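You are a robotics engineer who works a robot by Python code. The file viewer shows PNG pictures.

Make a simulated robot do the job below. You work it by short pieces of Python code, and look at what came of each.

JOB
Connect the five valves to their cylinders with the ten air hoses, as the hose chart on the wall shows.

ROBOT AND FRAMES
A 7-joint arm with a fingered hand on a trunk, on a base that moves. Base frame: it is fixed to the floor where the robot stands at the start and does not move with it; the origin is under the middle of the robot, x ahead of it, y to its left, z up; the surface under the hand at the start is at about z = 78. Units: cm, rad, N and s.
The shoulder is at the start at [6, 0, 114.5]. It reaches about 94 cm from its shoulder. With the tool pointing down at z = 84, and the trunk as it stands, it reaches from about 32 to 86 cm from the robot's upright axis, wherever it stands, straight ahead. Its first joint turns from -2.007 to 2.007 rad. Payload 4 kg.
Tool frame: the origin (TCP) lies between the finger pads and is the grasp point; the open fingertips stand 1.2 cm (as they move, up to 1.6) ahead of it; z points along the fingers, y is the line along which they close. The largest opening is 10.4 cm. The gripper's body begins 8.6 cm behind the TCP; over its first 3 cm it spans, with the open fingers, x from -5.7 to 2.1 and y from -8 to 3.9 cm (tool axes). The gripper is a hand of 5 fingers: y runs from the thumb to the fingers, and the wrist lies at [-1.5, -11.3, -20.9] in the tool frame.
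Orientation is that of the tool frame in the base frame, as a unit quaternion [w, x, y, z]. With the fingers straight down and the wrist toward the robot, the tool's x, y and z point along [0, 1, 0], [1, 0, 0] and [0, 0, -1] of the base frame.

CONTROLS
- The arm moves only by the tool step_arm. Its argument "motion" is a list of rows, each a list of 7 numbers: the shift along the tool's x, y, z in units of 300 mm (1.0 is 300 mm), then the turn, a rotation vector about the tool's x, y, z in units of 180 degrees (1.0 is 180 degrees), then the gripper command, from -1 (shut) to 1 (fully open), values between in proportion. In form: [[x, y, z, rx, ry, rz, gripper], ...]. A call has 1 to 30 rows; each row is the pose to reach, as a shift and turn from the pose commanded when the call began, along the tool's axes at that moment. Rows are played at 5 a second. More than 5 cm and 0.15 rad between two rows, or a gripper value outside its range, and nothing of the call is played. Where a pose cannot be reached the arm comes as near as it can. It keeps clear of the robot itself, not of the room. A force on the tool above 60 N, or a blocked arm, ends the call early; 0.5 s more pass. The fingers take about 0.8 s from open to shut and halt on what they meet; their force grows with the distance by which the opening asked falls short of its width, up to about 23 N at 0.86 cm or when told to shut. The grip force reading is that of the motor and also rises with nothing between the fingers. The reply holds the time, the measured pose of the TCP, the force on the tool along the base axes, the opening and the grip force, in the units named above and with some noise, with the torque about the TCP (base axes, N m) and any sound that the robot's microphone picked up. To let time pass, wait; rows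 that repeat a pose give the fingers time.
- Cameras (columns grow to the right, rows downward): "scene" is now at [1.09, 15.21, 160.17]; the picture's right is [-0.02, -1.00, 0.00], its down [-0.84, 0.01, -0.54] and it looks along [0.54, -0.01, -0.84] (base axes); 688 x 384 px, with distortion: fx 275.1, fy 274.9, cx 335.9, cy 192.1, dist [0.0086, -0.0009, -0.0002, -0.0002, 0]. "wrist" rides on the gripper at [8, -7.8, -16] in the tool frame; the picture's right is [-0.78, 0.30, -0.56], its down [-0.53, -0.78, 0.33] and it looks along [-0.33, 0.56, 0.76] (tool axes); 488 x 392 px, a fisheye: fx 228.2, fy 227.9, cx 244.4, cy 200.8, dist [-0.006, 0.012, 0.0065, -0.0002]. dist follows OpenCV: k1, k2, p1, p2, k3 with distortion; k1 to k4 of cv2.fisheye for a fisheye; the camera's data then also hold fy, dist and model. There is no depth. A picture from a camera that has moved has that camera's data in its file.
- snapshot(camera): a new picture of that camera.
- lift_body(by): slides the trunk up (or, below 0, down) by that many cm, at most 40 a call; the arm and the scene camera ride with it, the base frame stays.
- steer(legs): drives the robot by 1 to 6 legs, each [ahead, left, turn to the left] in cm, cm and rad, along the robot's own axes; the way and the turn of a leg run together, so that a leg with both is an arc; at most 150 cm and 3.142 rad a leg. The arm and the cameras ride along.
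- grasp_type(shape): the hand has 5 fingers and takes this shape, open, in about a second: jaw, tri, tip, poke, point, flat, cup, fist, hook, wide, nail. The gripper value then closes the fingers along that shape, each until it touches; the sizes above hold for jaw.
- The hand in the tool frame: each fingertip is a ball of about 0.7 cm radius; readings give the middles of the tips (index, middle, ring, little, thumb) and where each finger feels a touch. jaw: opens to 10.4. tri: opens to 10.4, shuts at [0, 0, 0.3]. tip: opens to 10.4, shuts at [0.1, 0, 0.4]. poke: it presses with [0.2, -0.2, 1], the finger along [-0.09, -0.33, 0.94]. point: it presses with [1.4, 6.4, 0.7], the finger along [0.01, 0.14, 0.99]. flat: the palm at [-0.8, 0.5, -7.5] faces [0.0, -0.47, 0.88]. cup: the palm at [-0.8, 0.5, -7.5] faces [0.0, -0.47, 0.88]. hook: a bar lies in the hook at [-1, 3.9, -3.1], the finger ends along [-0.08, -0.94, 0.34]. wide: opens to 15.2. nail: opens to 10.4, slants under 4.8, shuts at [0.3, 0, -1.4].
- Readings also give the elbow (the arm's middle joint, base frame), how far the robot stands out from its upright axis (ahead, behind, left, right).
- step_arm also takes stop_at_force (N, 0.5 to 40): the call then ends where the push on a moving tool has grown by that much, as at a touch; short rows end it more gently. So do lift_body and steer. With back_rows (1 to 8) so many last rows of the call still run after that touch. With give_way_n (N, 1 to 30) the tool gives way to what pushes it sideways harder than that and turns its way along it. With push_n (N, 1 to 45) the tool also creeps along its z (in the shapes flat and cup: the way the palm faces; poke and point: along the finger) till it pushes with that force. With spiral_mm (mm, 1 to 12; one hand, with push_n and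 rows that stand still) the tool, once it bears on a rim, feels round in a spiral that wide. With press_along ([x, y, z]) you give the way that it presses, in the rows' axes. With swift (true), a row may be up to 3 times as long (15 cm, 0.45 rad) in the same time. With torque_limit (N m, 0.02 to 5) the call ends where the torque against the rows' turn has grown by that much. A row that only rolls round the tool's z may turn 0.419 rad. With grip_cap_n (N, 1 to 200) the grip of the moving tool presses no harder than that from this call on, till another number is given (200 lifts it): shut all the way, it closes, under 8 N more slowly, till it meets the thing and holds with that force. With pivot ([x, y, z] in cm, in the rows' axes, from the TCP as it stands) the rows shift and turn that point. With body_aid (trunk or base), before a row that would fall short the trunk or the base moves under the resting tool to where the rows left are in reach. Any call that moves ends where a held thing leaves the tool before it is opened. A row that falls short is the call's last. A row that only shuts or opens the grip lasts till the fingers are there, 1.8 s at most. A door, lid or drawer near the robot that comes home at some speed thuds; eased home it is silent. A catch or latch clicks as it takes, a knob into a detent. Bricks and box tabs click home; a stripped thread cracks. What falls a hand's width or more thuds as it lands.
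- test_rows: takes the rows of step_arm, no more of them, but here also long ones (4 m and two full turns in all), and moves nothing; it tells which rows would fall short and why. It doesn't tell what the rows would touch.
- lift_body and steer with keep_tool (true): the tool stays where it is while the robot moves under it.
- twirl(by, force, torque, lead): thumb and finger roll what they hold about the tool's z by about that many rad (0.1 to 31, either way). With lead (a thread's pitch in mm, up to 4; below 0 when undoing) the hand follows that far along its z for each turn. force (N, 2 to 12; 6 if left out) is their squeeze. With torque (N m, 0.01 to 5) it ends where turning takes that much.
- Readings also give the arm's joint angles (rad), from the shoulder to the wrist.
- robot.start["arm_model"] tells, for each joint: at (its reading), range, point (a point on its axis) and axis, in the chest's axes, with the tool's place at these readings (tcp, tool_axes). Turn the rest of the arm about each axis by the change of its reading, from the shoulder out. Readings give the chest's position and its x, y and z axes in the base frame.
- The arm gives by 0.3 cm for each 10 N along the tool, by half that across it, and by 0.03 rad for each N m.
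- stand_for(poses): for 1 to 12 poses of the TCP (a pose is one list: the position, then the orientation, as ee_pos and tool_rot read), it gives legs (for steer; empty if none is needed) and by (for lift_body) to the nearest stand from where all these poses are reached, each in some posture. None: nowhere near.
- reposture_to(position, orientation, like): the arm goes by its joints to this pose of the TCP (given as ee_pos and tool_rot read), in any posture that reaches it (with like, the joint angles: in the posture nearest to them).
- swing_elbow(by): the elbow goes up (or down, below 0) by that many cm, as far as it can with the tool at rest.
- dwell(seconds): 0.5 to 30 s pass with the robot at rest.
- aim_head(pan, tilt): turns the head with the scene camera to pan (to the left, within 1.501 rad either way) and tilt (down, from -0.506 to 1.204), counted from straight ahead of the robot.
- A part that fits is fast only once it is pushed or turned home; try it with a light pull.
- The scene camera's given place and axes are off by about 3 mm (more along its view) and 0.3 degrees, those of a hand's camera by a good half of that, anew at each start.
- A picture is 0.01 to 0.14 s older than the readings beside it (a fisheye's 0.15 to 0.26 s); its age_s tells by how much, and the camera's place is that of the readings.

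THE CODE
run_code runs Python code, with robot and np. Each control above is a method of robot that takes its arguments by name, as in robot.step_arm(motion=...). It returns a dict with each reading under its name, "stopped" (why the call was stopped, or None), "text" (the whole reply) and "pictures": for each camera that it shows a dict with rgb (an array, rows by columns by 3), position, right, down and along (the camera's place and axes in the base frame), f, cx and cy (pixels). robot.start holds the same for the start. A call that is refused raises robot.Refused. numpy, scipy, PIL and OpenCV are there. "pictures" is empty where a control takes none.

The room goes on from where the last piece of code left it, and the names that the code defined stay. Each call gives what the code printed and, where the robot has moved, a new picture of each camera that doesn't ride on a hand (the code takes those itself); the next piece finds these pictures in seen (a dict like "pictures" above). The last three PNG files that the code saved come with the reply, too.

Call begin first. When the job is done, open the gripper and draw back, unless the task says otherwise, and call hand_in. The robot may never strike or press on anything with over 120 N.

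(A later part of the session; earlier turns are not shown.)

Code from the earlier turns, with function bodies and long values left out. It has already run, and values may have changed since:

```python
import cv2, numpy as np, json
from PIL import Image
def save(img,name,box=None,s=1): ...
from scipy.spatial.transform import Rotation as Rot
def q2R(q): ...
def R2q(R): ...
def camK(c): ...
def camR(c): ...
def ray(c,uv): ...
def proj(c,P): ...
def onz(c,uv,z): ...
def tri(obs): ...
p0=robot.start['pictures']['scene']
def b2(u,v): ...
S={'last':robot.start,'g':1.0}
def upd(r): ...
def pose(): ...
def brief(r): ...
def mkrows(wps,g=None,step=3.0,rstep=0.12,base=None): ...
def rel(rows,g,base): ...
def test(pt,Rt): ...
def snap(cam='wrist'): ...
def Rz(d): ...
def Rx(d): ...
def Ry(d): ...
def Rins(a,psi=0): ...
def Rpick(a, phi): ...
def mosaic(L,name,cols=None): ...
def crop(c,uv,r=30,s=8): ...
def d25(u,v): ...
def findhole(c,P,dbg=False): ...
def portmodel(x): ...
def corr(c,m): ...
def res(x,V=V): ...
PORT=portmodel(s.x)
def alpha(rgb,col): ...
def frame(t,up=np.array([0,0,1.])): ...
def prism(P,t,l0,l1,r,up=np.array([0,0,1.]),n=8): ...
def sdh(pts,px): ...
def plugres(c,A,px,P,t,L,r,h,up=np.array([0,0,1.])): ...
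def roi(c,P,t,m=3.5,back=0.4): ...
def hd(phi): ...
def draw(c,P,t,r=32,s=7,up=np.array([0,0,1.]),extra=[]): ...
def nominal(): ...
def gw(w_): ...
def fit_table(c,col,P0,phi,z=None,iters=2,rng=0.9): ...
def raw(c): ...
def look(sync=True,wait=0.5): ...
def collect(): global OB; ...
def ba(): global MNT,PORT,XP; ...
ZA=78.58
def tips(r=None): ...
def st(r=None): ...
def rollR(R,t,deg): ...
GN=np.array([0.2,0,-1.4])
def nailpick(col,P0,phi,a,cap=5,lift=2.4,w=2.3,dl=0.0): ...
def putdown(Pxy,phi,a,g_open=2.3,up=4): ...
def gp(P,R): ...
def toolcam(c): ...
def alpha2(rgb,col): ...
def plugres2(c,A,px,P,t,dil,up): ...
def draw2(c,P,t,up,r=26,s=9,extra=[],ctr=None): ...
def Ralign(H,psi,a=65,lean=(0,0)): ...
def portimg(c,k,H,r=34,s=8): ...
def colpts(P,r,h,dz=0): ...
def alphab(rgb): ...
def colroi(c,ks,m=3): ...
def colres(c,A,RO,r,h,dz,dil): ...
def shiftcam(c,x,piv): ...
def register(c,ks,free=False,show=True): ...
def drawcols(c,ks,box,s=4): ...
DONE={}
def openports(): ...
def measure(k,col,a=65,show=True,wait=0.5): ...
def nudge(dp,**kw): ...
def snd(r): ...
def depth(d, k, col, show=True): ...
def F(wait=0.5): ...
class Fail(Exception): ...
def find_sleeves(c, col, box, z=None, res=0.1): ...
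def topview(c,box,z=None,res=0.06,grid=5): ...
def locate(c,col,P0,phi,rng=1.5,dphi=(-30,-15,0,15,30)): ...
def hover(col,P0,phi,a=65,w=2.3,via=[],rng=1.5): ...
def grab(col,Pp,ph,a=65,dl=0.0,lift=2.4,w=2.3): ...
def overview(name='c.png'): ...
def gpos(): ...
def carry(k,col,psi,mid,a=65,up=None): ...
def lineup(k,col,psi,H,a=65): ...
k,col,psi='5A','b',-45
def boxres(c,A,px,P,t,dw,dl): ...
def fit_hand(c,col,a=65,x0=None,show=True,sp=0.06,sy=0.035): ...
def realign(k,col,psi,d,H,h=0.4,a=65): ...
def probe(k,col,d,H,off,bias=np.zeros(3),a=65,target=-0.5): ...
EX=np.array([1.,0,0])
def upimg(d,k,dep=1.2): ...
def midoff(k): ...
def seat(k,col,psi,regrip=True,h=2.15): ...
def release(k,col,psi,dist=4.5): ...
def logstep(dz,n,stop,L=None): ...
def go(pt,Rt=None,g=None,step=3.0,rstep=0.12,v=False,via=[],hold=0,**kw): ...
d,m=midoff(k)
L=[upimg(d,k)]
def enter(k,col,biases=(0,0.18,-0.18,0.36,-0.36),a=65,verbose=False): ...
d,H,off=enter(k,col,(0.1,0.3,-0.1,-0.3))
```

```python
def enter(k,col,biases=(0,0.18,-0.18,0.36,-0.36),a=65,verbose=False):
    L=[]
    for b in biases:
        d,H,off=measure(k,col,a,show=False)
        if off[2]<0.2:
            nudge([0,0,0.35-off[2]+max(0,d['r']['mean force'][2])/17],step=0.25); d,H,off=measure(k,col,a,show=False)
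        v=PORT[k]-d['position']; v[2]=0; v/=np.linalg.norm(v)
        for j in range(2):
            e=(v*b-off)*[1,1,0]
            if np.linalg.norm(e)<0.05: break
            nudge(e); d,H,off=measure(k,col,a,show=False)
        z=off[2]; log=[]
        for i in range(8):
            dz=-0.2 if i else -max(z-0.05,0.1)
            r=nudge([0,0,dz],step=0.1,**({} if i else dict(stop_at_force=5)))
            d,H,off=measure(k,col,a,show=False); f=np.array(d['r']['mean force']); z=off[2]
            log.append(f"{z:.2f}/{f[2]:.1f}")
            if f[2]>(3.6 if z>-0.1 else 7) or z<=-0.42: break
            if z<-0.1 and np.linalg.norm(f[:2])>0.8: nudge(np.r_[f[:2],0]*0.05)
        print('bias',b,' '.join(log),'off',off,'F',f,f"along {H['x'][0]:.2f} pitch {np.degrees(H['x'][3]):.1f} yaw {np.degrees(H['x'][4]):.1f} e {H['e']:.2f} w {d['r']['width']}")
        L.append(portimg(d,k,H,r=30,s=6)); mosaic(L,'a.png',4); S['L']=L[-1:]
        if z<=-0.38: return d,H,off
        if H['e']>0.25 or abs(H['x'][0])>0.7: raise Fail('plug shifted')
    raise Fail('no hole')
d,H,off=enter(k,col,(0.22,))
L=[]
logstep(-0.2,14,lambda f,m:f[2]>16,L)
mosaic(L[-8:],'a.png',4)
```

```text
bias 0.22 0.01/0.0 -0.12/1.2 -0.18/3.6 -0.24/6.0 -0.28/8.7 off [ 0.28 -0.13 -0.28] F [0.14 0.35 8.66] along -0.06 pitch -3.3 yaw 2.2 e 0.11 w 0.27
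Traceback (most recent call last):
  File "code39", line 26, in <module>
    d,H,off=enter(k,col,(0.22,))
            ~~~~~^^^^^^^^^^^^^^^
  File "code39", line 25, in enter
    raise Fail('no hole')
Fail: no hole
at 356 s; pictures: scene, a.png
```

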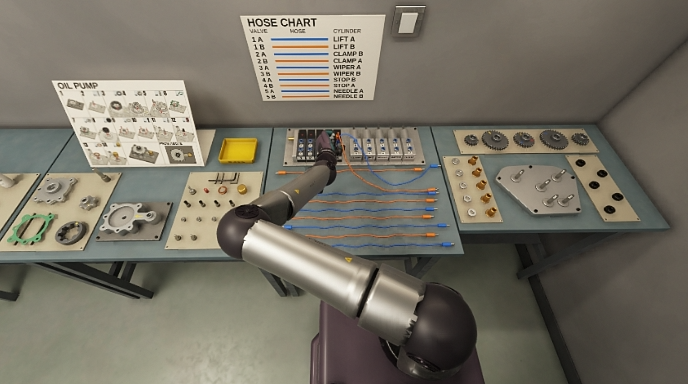

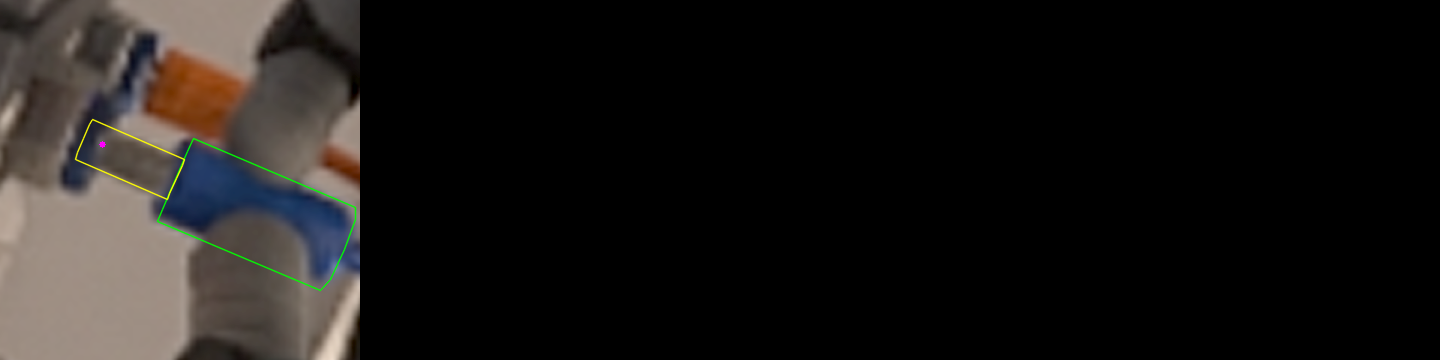

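```python
def upright(k,d,H,frac=1.0):
    p,R=d['pose']; Pc=p+R@H['P']; piv=PORT[k]+[0,0,-0.2]; v=Pc-piv; v/=np.linalg.norm(v)
    rv=np.cross(v,[0,0,1.])*frac; Q=Rot.from_rotvec(rv).as_matrix(); print('upright by',np.degrees(np.linalg.norm(rv)).round(1))
    pc,Rc=S['cmd']; return go(pc+(piv+Q@(p-piv)-p),Q@Rc,step=0.15,rstep=0.025)
nudge([0,0,0.35],step=0.2)
d,H,off=measure(k,col); p,R=d['pose']; print('centre',p+R@H['P']-PORT[k])
upright(k,d,H)
L=[]
logstep(-0.2,5,lambda f,m:f[2]>7,L)
mosaic(L[-8:],'a.png',4)
```

```text
hand: along -0.11 out 0.21 y -0.09 pitch -3.1 yaw 2.1 dil -0.86 0.83 e 0.113 tip [ 2.51 -0.16 -0.29]
reg [ 0.08 -0.12  0.13] [ 0.3 -0.   1.2] [-0.63  0.69  0.34 -0.  ] 10 e 0.122
tip-port [ 0.2  -0.12 -0.28] axis [-0.01  0.01 -1.  ] F [0.17, 0.95, 3.07]
centre [ 0.22 -0.15  2.27]
upright by 6.2
cmd z 86.07 mid [-0.07  0.18  1.95] F [0.73 0.68 3.06] gf 22.9 []
cmd z 85.87 mid [-0.05  0.16  1.86] F [0.8  1.46 5.07] gf 23.0 []
cmd z 85.67 mid [-0.03  0.17  1.79] F [0.37 0.91 8.24] gf 22.7 []
at 363 s; pictures: scene, a.png
```

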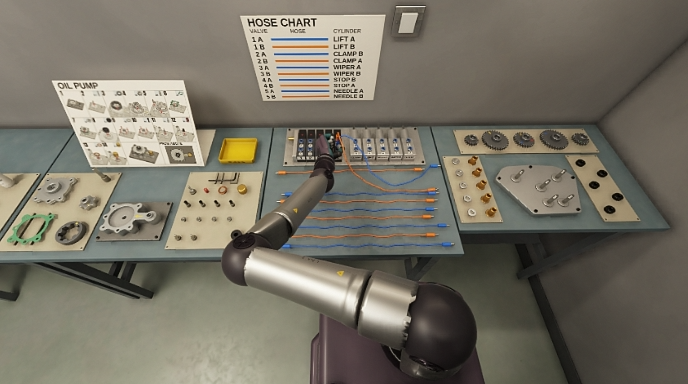

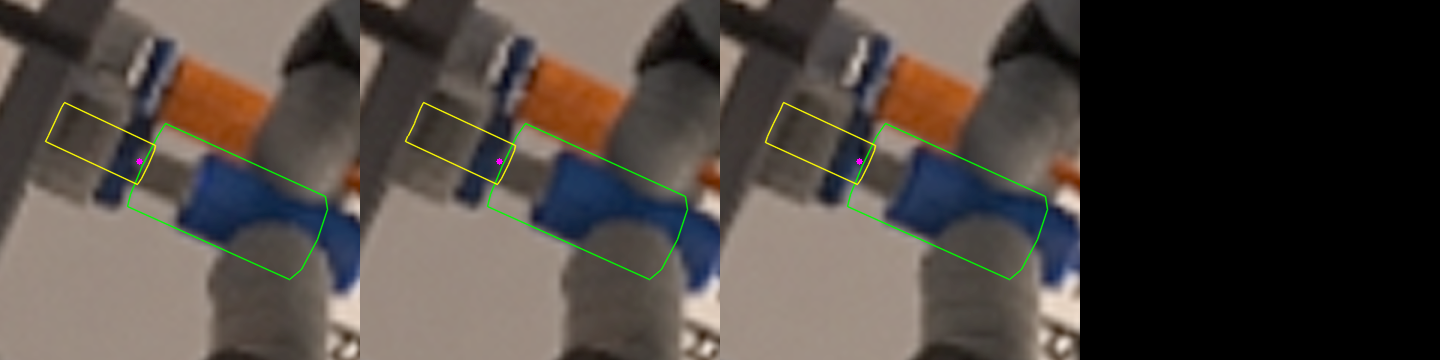

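```python
L=[]
logstep(-0.15,12,lambda f,m:f[2]>16.5,L)
mosaic(L[-8:],'a.png',4)
```

```text
cmd z 85.52 mid [-0.09  0.19  1.71] F [-0.02  0.84  9.02] gf 23.6 []
cmd z 85.37 mid [-0.08  0.21  1.62] F [-0.19  0.78 10.85] gf 22.9 []
cmd z 85.22 mid [-0.09  0.25  1.52] F [-0.59  0.92 12.45] gf 23.5 []
cmd z 85.07 mid [-0.13  0.22  1.33] F [-1.97  0.94 11.94] gf 22.8 ['heard: snap']
cmd z 84.92 mid [-0.14  0.21  1.16] F [-0.84  0.78  9.88] gf 23.1 []
cmd z 84.77 mid [-0.12  0.22  1.13] F [-2.89 -0.2  14.  ] gf 22.8 []
cmd z 84.62 mid [-0.12  0.22  1.11] F [-3.19 -0.44 15.87] gf 23.0 []
cmd z 84.47 mid [-0.12  0.26  1.02] F [-3.04  0.23 15.94] gf 23.4 []
cmd z 84.32 mid [-0.12  0.26  0.98] F [-2.61 -0.1  18.35] gf 23.7 []
at 373 s; pictures: scene, a.png
```

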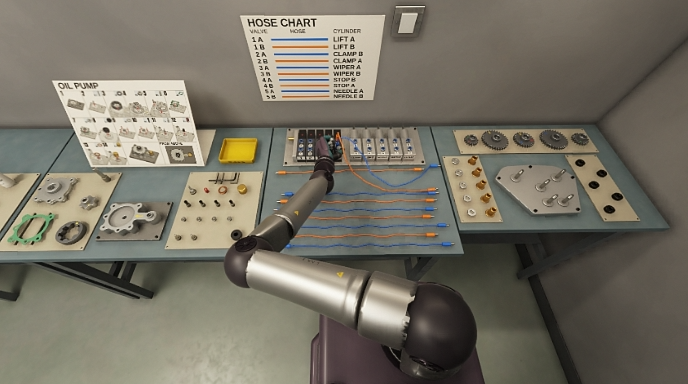

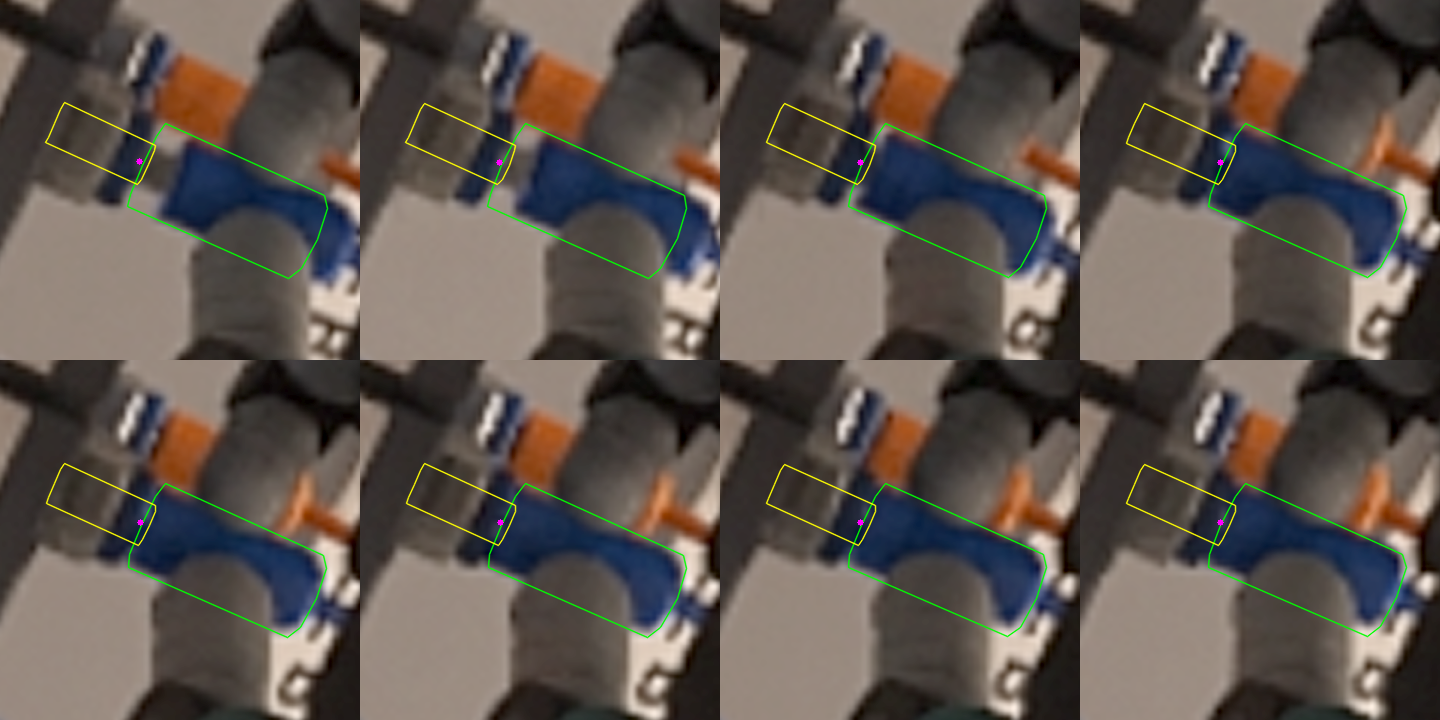

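```python
L=[]
logstep(0.2,12,lambda f,m:f[2]<-4 or m[2]>1.75,L)
mosaic(L[-8:],'a.png',4)
```

```text
cmd z 84.52 mid [-0.12  0.28  0.98] F [-2.84  0.21 14.6 ] gf 23.1 []
cmd z 84.72 mid [-0.11  0.29  1.01] F [-2.92 -0.06 10.54] gf 23.2 []
cmd z 84.92 mid [-0.12  0.28  1.04] F [-2.51  1.75  8.58] gf 23.2 []
cmd z 85.12 mid [-0.09  0.24  1.06] F [-2.6   0.88  4.14] gf 22.9 []
cmd z 85.32 mid [-0.13  0.24  1.1 ] F [-1.66  1.84  1.01] gf 23.2 []
cmd z 85.52 mid [-0.05  0.25  1.15] F [-1.16  3.08 -3.65] gf 23.6 []
cmd z 85.72 mid [-0.06  0.13  1.26] F [ -1.11   2.12 -10.07] gf 22.7 []
at 382 s; pictures: scene, a.png
```

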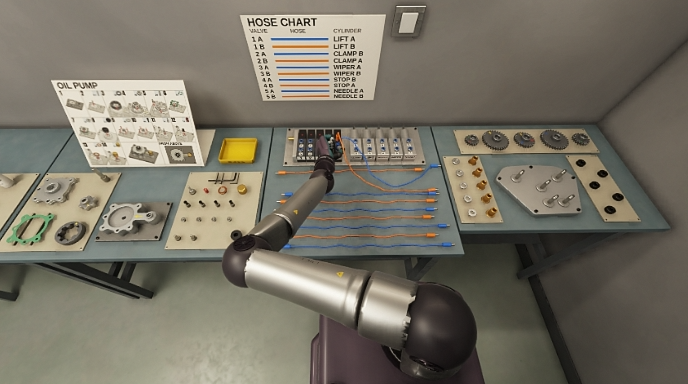

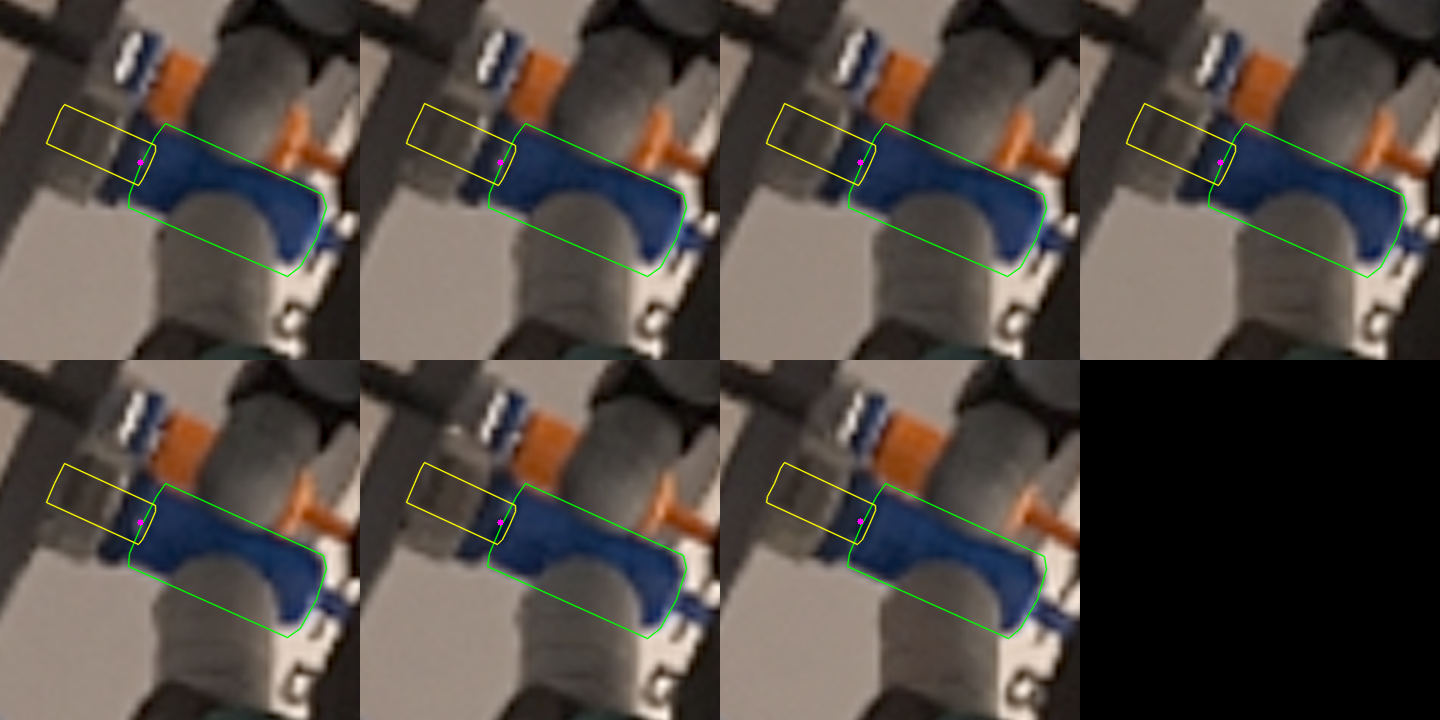

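```python
nudge([0,0,-0.45],step=0.2); print(F())
DONE['5A']='b'; S['L']=[]
d=release(k,col,psi)
def side(c,k,s=60,half=(1.6,2.0)):
    # upright view of a port
    v=PORT[k]-c['position']; v[2]=0; v/=np.linalg.norm(v); rgt=np.array([v[1],-v[0],0])
    us=np.arange(-half[0],half[0],1/s); zs=np.arange(3.4,-1.0,-1/s); U,Z=np.meshgrid(us,zs)
    uv=proj(c,PORT[k]+U.reshape(-1,1)*rgt+Z.reshape(-1,1)*np.array([0,0,1.])).astype(np.float32)
    im=cv2.remap(c['rgb'],uv[:,0].reshape(U.shape),uv[:,1].reshape(U.shape),cv2.INTER_CUBIC); im=(255*(im/255.)**0.7).astype(np.uint8)
    for z in (0,2.6):
        y=int((3.4-z)*s); cv2.line(im,(0,y),(int(.6*s),y),(0,255,0),1); cv2.line(im,(im.shape[1]-int(.6*s),y),(im.shape[1],y),(0,255,0),1)
    cv2.putText(im,k,(2,14),0,0.5,(255,255,0),1); return im
Ri=Rins(65,-80)
nudge([-2,2,3])
go(*gp((70,20,88),Ri),step=1.5)
go(*gp((70.5,18,86.5),Ri),step=1)
c=look(sync=False); d=register(c,openports()); print(d['position'])
mosaic([side(d,'5A',90),side(d,'5B',90)],'a.png'); save(c['rgb'],'b.png',None,2)
```

```text
[-0.74  2.2   0.23]
reg [ 0.12 -0.13 -0.04] [ 2.  -0.7  6.5] [-0.58  0.69  0.34  0.  ] 9 e 0.18
[59.88 32.8  85.69]
at 393 s; pictures: scene, a.png, b.png
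```

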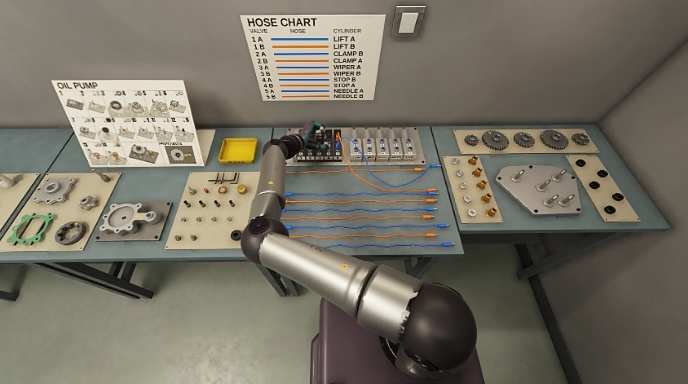

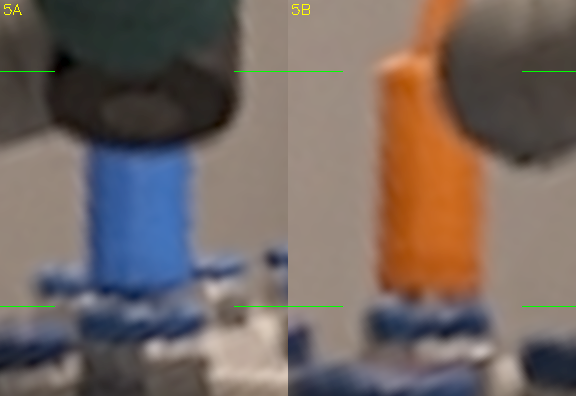

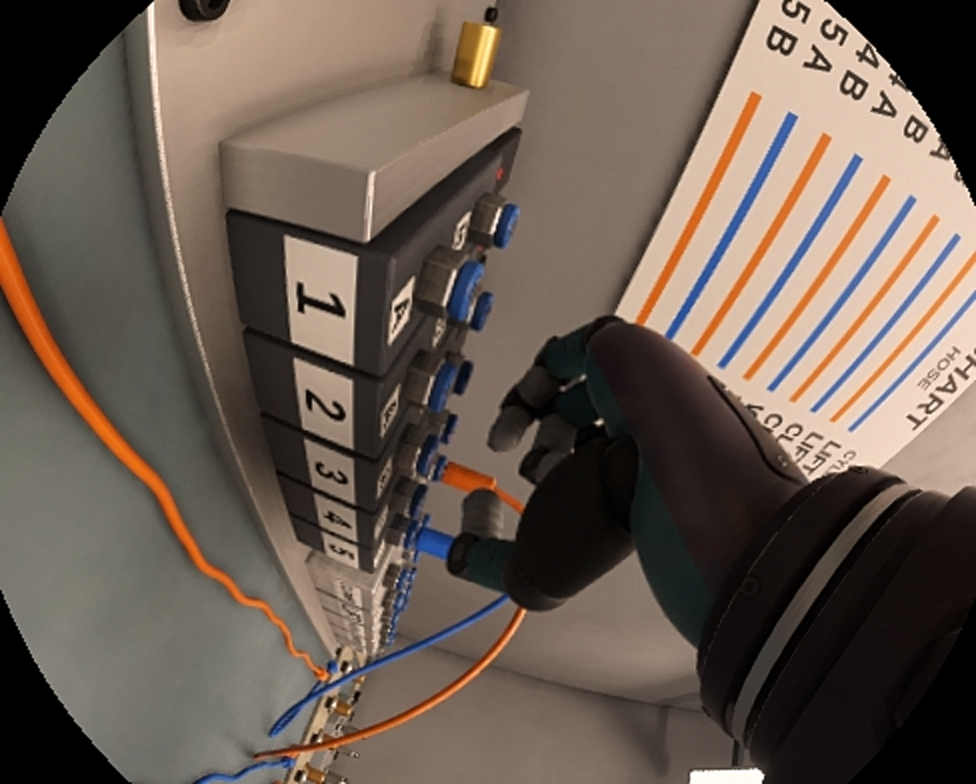

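```python
go(*gp((65,24,93),Ri),step=2)
c=overview('c.png')
Pp,ph=hover('o',(62.8,34.4),np.radians(80),a=88,via=[gp((60,30,93),Rpick(88,80))])
print(Pp,ph)
H=grab('o',Pp,np.radians(72),a=88,w=2.2)
```

```text
plug [61.88 34.   78.58] 91.5 e 0.085 sc 0.99
[61.88 34.   78.58] 1.5978002213583222
G at [61.86 33.95 79.27] [[0.22, 3.78, -1.56], None, None, None, None]
Traceback (most recent call last):
  File "code44", line 6, in <module>
    H=grab('o',Pp,np.radians(72),a=88,w=2.2)
  File "code31", line 46, in grab
    if gz[2]>79.15: mosaic(S['img'],'a.png'); save(c1['rgb'],'b.png',None,2); raise Fail('too high')
                                                                              ^^^^^^^^^^^^^^^^^^^^^^
Fail: too high
at 402 s; pictures: scene, c.png, a.png, b.png
```

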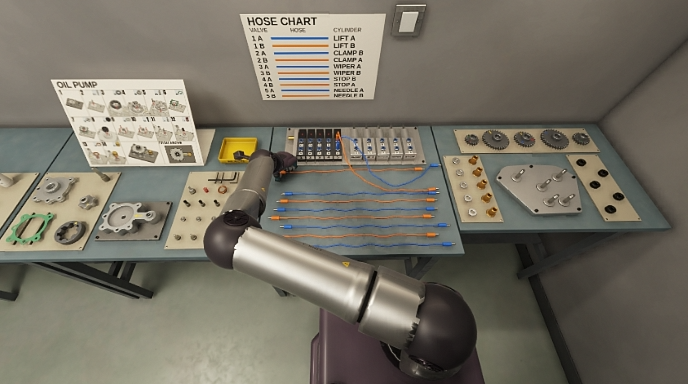

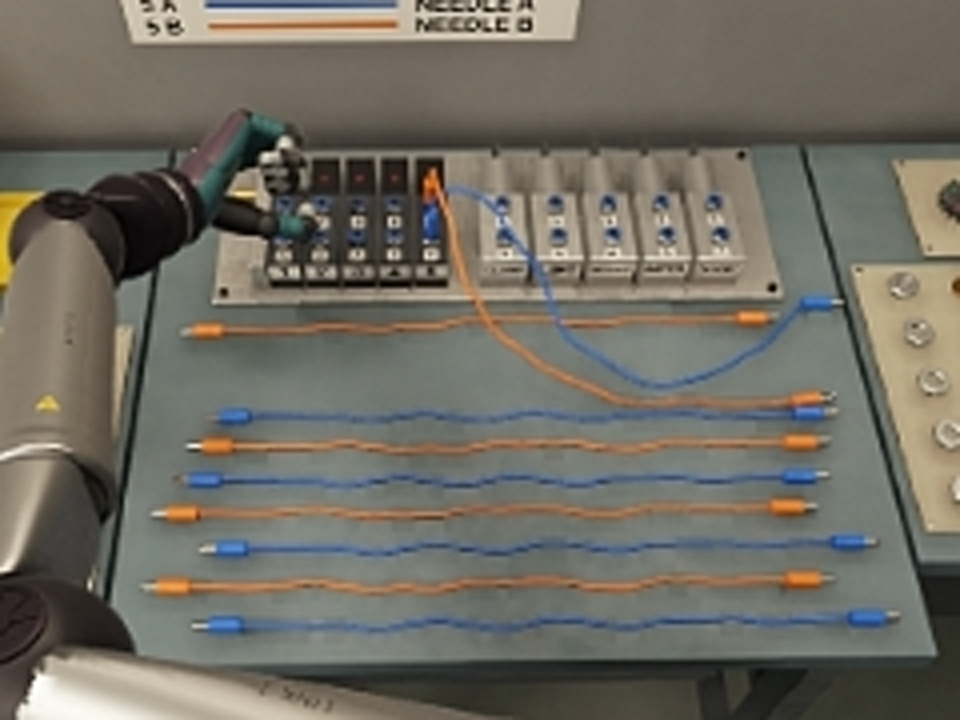

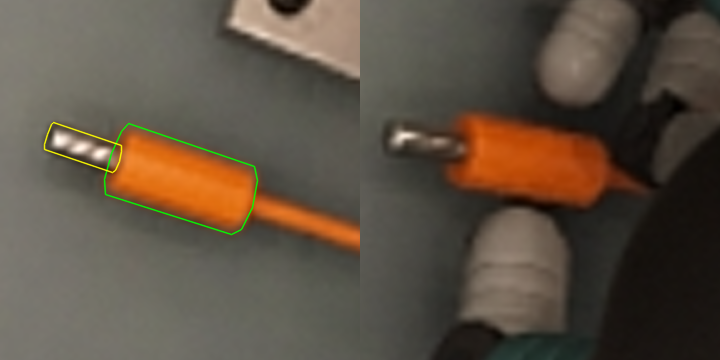

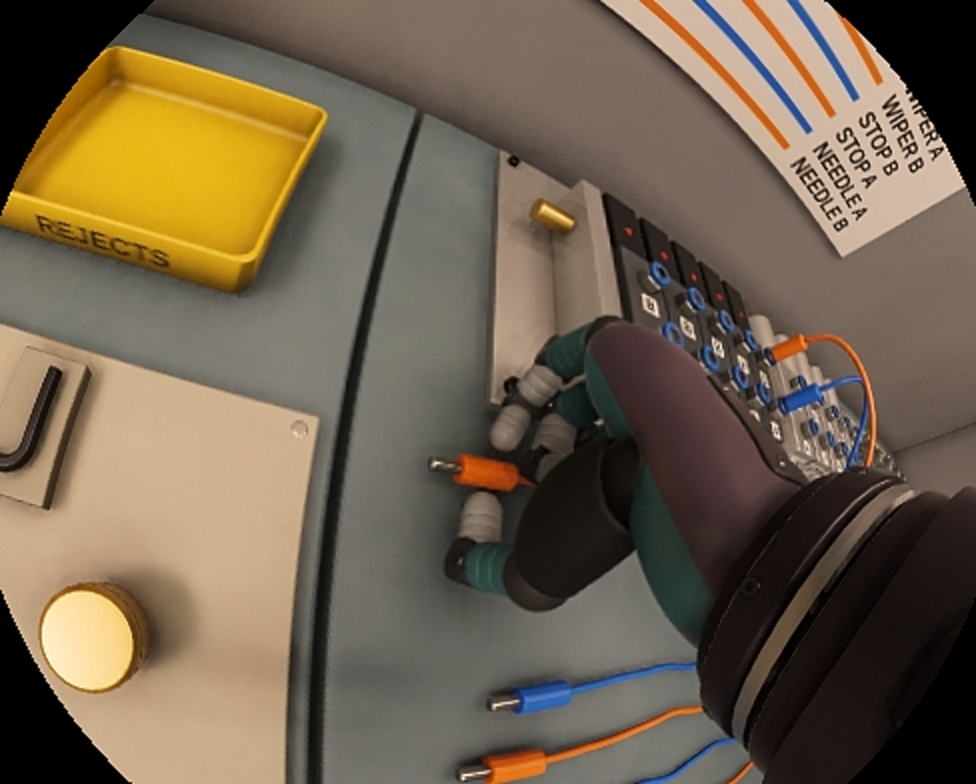

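```python
nudge([0,0,0.15]); nudge([-1.2,0.2,0],step=0.3); nudge([0,0,-0.4],step=0.2); nudge([-3.3,0,0],step=0.5); nudge([0.5,0,0]); nudge([0,0,4],step=1)
Pp,ph=hover('o',(57.8,34.2),np.radians(90))
H=grab('o',Pp,ph)
k,col,psi='4B','o',-72
H=carry(k,col,psi,(61,24,92))
d,H,off=lineup(k,col,psi,H)
```

```text
plug [57.9  33.26 78.58] 106.8 e 0.122 sc 0.99
G at [57.86 33.31 78.86] [None, None, None, None, [-0.25, -2.25, -0.64]]
z idx 81.17 th 81.30 tips [ 0.37  0.78 -1.35] [ 0.34 -1.3  -1.5 ] touch [[0.36, 0.45, -1.32], None, None, None, [0.21, -0.73, -1.29]] w 0.5 gf 4.5 F [0.04, -0.04, -0.44]
hand: along -0.11 out 0.20 y -0.04 pitch 1.2 yaw -0.9 dil 0.38 1.91 e 0.134 tip [ 2.46 -0.34 -0.17]
z idx 91.67 th 91.77 tips [ 0.37  0.78 -1.35] [ 0.34 -1.3  -1.5 ] touch [[0.3, 0.28, -1.2], None, None, None, [0.28, -0.68, -1.33]] w 0.51 gf 4.1 F [-0.28, 0.3, -0.01]
hand: along -0.03 out 0.22 y -0.16 pitch 0.1 yaw -0.1 dil 0.17 1.14 e 0.173 tip [ 2.55 -0.42 -0.16]
hand: along -0.04 out 0.22 y -0.12 pitch -0.9 yaw 0.5 dil -0.28 1.13 e 0.097 tip [ 2.56 -0.36 -0.2 ]
reg [ 0.03 -0.07 -0.04] [0.8 3.5 0.7] [-0.56  0.69  0.34 -0.  ] 9 e 0.198
tip-port [-0.08  0.14  0.37] axis [ 0. -0. -1.] F [0.03, -0.13, -0.57]
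at 435 s; pictures: scene, a.png, b.png
```

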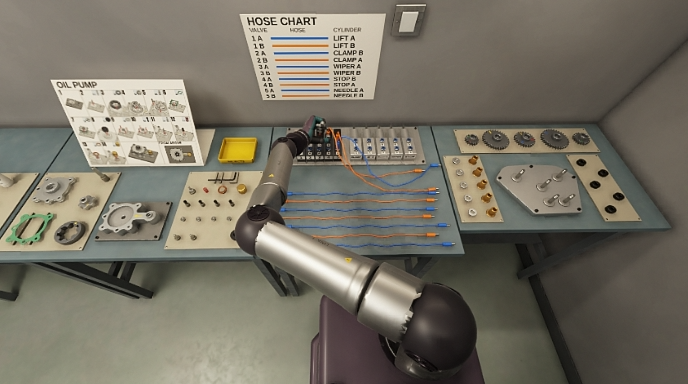

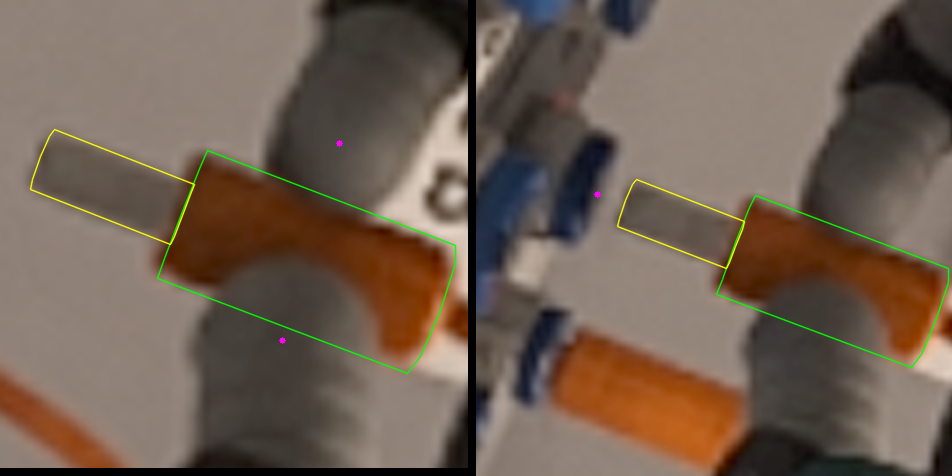

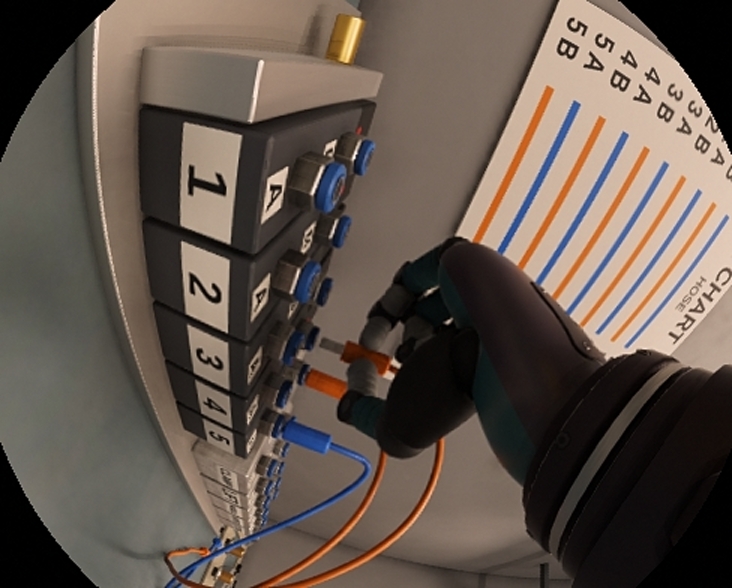

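```python
_colroi=colroi
def colroi(c,ks,m=3):
    out=_colroi(c,ks,m)
    for j in list(DONE)+([S['cur']] if S.get('cur') else []):
        if (PORT[j]-c['position'])@c['along']<2: continue
        pts=proj(c,prism(PORT[j],np.array([0,0,1.]),0.1,4.0,0.65,EX))
        for k in list(out):
            if k==j: continue
            out[k]=out[k][sdh(pts,out[k])>2]
            if len(out[k])<25: del out[k]
    return out
def seat(k,col,psi,regrip=True,h=2.2):
    L=list(S.get('L',[])); heard=[]; S['L']=L
    for i in range(4):
        r=nudge([0,0,-0.2],step=0.1); f=F(); heard+=snd(r)
        if f[2]>5.5: break
    if regrip:
        nudge([0,0,0.25],step=0.25)
        p,R=S['cmd']; r=go(p,R,g=gw(1.8),hold=3)
        d,m=midoff(k); dep=depth(d,k,col,show=False); L.append(upimg(d,k,dep)); print('seal',f,'depth',round(dep,2),'mid',m)
        if dep<0.5 or dep>1.4: mosaic(L,'a.png'); save(d['rgb'],'b.png',None,2); raise Fail('not standing')
        nudge(np.array([0,0,h])-m-0.08*hd(np.radians(psi)),step=0.3)
    p,R=S['cmd']; r=go(p,R,g=-1,hold=5,grip_cap_n=200); log=[]; ns=0
    if r['width']<0.25: raise Fail('regrip empty')
    for i in range(14):
        r=nudge([0,0,-0.2],step=0.1); heard+=snd(r); f=F(); heard+=snd(S['last']); sn=any('snap' in x for x in heard); log.append(f"{f[2]:.1f}"+('*' if sn else ''))
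        ns+=sn
        if (sn and (f[2]>14.5 or ns>=4)) or f[2]>21 or r['stopped']: break
    d,m=midoff(k); L.append(upimg(d,k)); print('push',' '.join(log),f,'mid',m,heard)
    if not sn: mosaic(L,'a.png'); raise Fail('no snap')
    log=[]; m0=m
    for i in range(14):
        r=nudge([0,0,0.3 if f[2]>7 else 0.12],step=0.15); f=F(); log.append(f"{f[2]:.1f}")
        if f[2]<-3.5: break
    d,m2=midoff(k); L.append(upimg(d,k)); print('pull',' '.join(log),'mid',m2,snd(r))
    if f[2]>-3.5 or m2[2]-m0[2]>0.45: mosaic(L,'a.png'); raise Fail('pull')
    nudge([0,0,f[2]/22],step=0.2)
    DONE[k]=col
def release(k,col,psi,dist=4.5):
    p,R=S['cmd']; r=go(p,R,g=gw(1.9),hold=3)
    back=-hd(np.radians(psi))
    nudge(back*1.5+[0,0,0.3],step=0.5); nudge(back*(dist-1.5)+[0,0,1.0],step=1.0)
    c=look(sync=False); d=register(c,openports(),show=False); L=S['L']+[side(d,k,82)]; mosaic(L,'a.png'); S['cur']=None; return d
d,H,off=enter(k,col); seat(k,col,psi); d=release(k,col,psi)
```

```text
bias 0 0.11/-0.5 -0.06/0.0 -0.16/1.5 -0.25/3.2 -0.52/3.5 off [-0.1   0.12 -0.52] F [-0.58  0.23  3.5 ] along -0.18 pitch -2.1 yaw 1.4 e 0.11 w 0.5
seal [-1.76  0.44  6.87] depth 0.7 mid [0.33 0.19 1.76]
push 5.0 6.8 8.7 10.8 8.8 10.5* 13.5* 17.7* [ 3.31 -0.4  17.67] mid [-0.07  0.23  1.34] ['heard: snap']
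pull 11.8 6.1 4.1 2.5 0.1 0.2 0.4 -0.1 -1.8 -3.3 -3.7 mid [-0.19  0.11  1.63] []
at 481 s; pictures: scene, a.png
```

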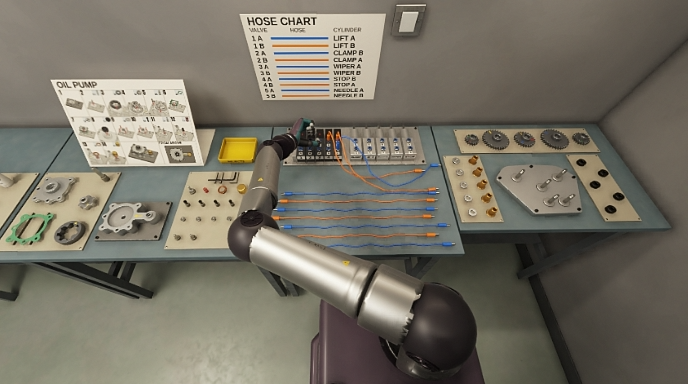

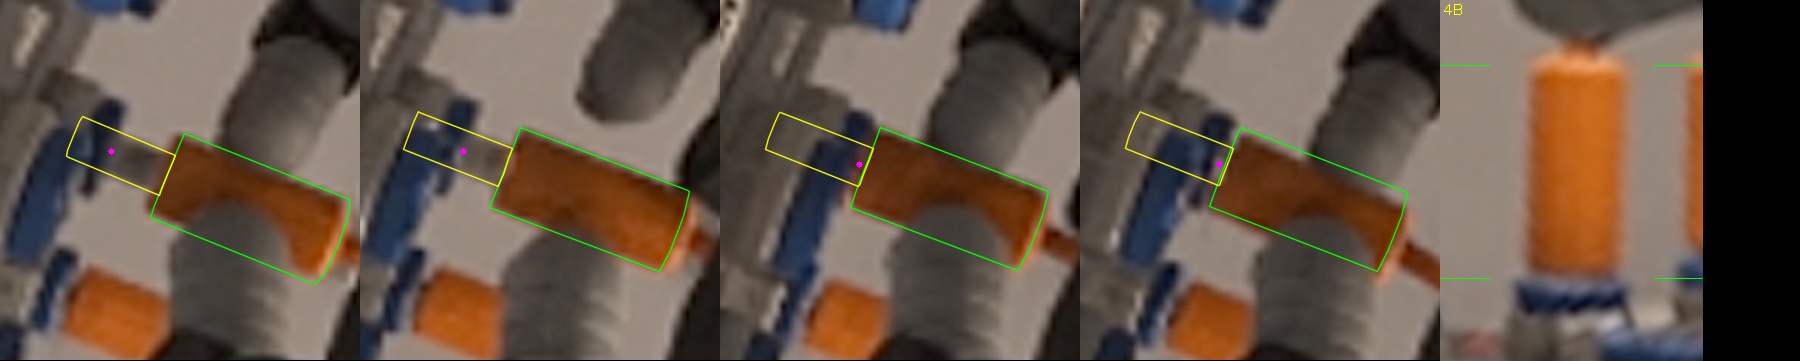

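```python
LP={i:onz(p0,b2(*uv),ZA)[0]+[-0.65,-0.5,0] for i,uv in {4:(228,495),5:(198,541),6:(182,593),7:(145,642),8:(222,695),9:(135,753),10:(213,812)}.items()}
print(LP)
def leave(psi):
    nudge(-hd(np.radians(psi))*2+[0,0,6],step=2)
def do_valve(n,k,col,psi,mid,ph0=90):
    P0=LP[n]
    Pp,ph=hover(col,P0,np.radians(ph0),via=[gp((min(P0[0]+4,56),28,92),Rpick(65,ph0))])
    H=grab(col,Pp,ph)
    Image.open('a.png').save('p.png')
    H=carry(k,col,psi,mid)
    d,H,off=lineup(k,col,psi,H); Image.open('a.png').save('q.png')
    d,H,off=enter(k,col); seat(k,col,psi); d=release(k,col,psi)
    leave(psi); 
    A=[np.array(Image.open(f).convert('RGB')) for f in('p.png','q.png','a.png')]
    A=[cv2.resize(x,None,fx=260/x.shape[0],fy=260/x.shape[0],interpolation=cv2.INTER_AREA) for x in A]
    import os
    for f in('p.png','q.png','b.png'): os.remove(f)
    mosaic([np.hstack(A[:2]),A[2]],'a.png',1); overview()
leave(psi)
k,col,psi='4A','b',-48
do_valve(4,k,col,psi,(59,24,92))
```

```text
{4: array([52.63, 30.85, 78.58]), 5: array([49.51, 32.33, 78.58]), 6: array([46.1 , 32.93, 78.58]), 7: array([43.02, 34.69, 78.58]), 8: array([39.71, 30.16, 78.58]), 9: array([36.38, 34.52, 78.58]), 10: array([32.99, 30.09, 78.58])}
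plug [52.59 30.91 78.58] 91.8 e 0.094 sc 1.0
G at [52.53 30.89 78.99] [None, None, None, None, [0.55, -3.09, -1.18]]
z idx 81.17 th 81.26 tips [ 0.39  0.8  -1.31] [ 0.29 -1.4  -1.45] touch [[0.28, 0.29, -0.88], None, None, None, [0.17, -0.8, -1.1]] w 0.35 gf 4.4 F [-0.13, 0.03, -0.48]
hand: along -0.11 out 0.22 y -0.14 pitch 2.1 yaw -1.7 dil 0.27 1.78 e 0.108 tip [ 2.42 -0.52 -0.07]
z idx 91.80 th 92.00 tips [ 0.42  0.78 -1.22] [ 0.29 -1.4  -1.45] touch [[0.17, 0.28, -0.88], None, None, None, [0.23, -0.78, -0.87]] w 0.31 gf 7.1 F [0.06, -0.04, -0.03]
hand: along -0.13 out 0.22 y -0.13 pitch -2.5 yaw 1.7 dil -1.12 0.71 e 0.123 tip [ 2.5  -0.37 -0.21]
hand: along -0.11 out 0.22 y -0.11 pitch 0.2 yaw -0.3 dil -0.88 0.72 e 0.151 tip [ 2.47 -0.43 -0.1 ]
reg [ 0.01 -0.13 -0.06] [ 0.5 -0.6 -0.3] [-0.6   0.69  0.34  0.  ] 8 e 0.114
tip-port [-0.07 -0.05  0.39] axis [ 0.   -0.01 -1.  ] F [0.2, 0.39, -0.5]
bias 0 0.08/-0.2 -0.10/1.0 -0.24/2.1 -0.27/4.0 -0.32/6.4 -0.38/5.1 -0.52/4.8 off [-0.32  0.1  -0.52] F [-1.4   0.08  4.8 ] along -0.47 pitch -0.0 yaw -0.0 e 0.12 w 0.26
seal [-2.96  1.95  5.74] depth 0.62 mid [-0.07  0.42  1.3 ]
push 4.5 6.0 8.8 10.2 9.3 8.9* 10.9* 15.1* [-0.04 -0.92 15.06] mid [-0.18  0.23  1.33] ['heard: snap']
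pull 11.8 6.1 3.5 1.3 0.2 -0.5 -3.4 -4.3 mid [-0.18  0.11  1.74] []
at 561 s; pictures: scene, a.png, c.png
```

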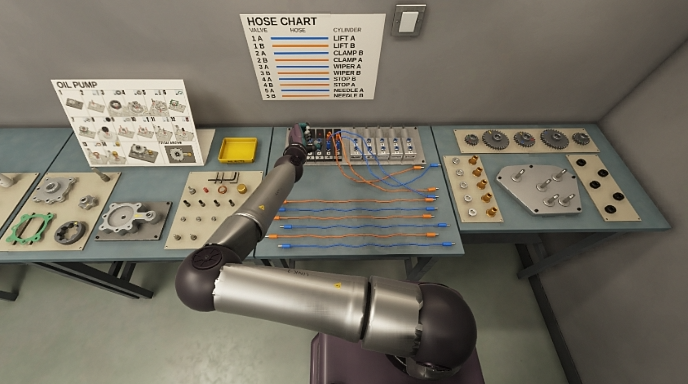

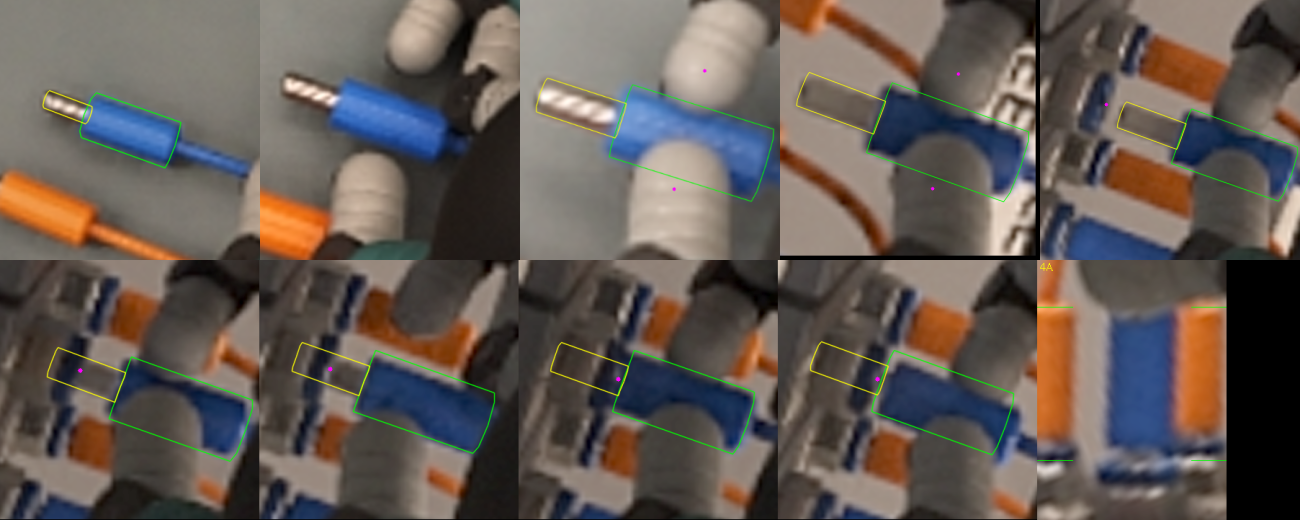

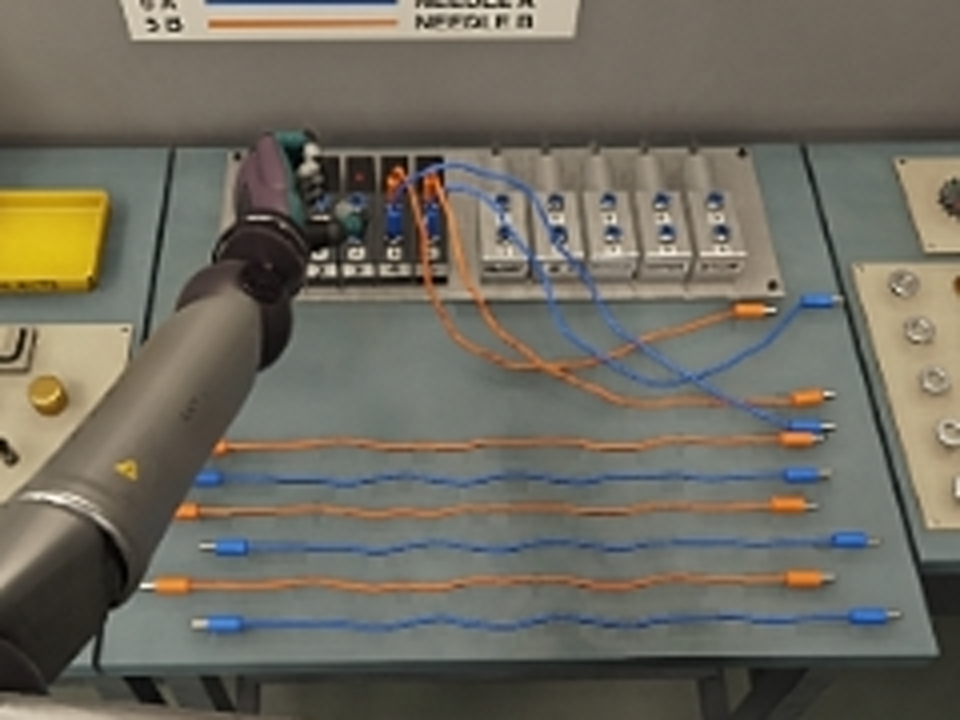

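```python
def drag(Pp,ph,dv,a=80,z=79.35,w=2.2):
    Rp=Rpick(a,np.degrees(ph)); dv=np.array(dv,float); u=dv/np.linalg.norm(dv)
    go(Pp+[0,0,1.6]-Rp@GN,Rp,g=gw(w),via=[(Pp+[0,0,3.5]-Rp@GN,Rp)],step=2)
    go(np.r_[Pp[:2],z-0.1]-Rp@GN,Rp,step=0.2,stop_at_force=2.0)
    nudge([0,0,0.08])
    nudge(dv+u*0.5,step=0.4,stop_at_force=6); nudge(-u*0.5); nudge([0,0,3.5],step=1)
    return Pp+dv
def compose():
    import os
    A=[np.array(Image.open(f).convert('RGB')) for f in('p.png','q.png','a.png')]
    A=[cv2.resize(x,None,fx=240/x.shape[0],fy=240/x.shape[0],interpolation=cv2.INTER_AREA) for x in A]
    for f in('p.png','q.png','b.png'):
        if os.path.exists(f): os.remove(f)
    mosaic([np.hstack(A[:2]),A[2]],'a.png',1)
def finish(k,col,psi,H):
    d,H,off=lineup(k,col,psi,H); Image.open('a.png').save('q.png')
    d,H,off=enter(k,col); seat(k,col,psi); d=release(k,col,psi)
    leave(psi); compose(); overview()
def do_valve(n,k,col,psi,mid,ph0=90,dv=None):
    P0=LP[n]
    Pp,ph=hover(col,P0,np.radians(ph0),via=[gp((min(P0[0]+4,56),28,92),Rpick(65,ph0))])
    if dv is not None:
        P1=drag(Pp,ph,dv); Pp,ph=hover(col,P1,ph)
    H=grab(col,Pp,ph)
    Image.open('a.png').save('p.png')
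    H=carry(k,col,psi,mid)
    finish(k,col,psi,H)
k,col,psi='3B','o',-72
do_valve(5,k,col,psi,(58,26,92),dv=(2.5,0,0))
```

```text
plug [49.16 32.46 78.58] 94.5 e 0.109 sc 0.99
plug [50.47 32.62 78.58] 86.8 e 0.1 sc 0.98
G at [50.48 32.48 79.66] [None, None, None, None, [-0.37, -4.19, -1.16]]
Traceback (most recent call last):
  File "code48", line 30, in <module>
    do_valve(5,k,col,psi,(58,26,92),dv=(2.5,0,0))
    ~~~~~~~~^^^^^^^^^^^^^^^^^^^^^^^^^^^^^^^^^^^^^
  File "code48", line 25, in do_valve
    H=grab(col,Pp,ph)
  File "code31", line 46, in grab
    if gz[2]>79.15: mosaic(S['img'],'a.png'); save(c1['rgb'],'b.png',None,2); raise Fail('too high')
                                                                              ^^^^^^^^^^^^^^^^^^^^^^
Fail: too high
at 580 s; pictures: scene, a.png, b.png
```

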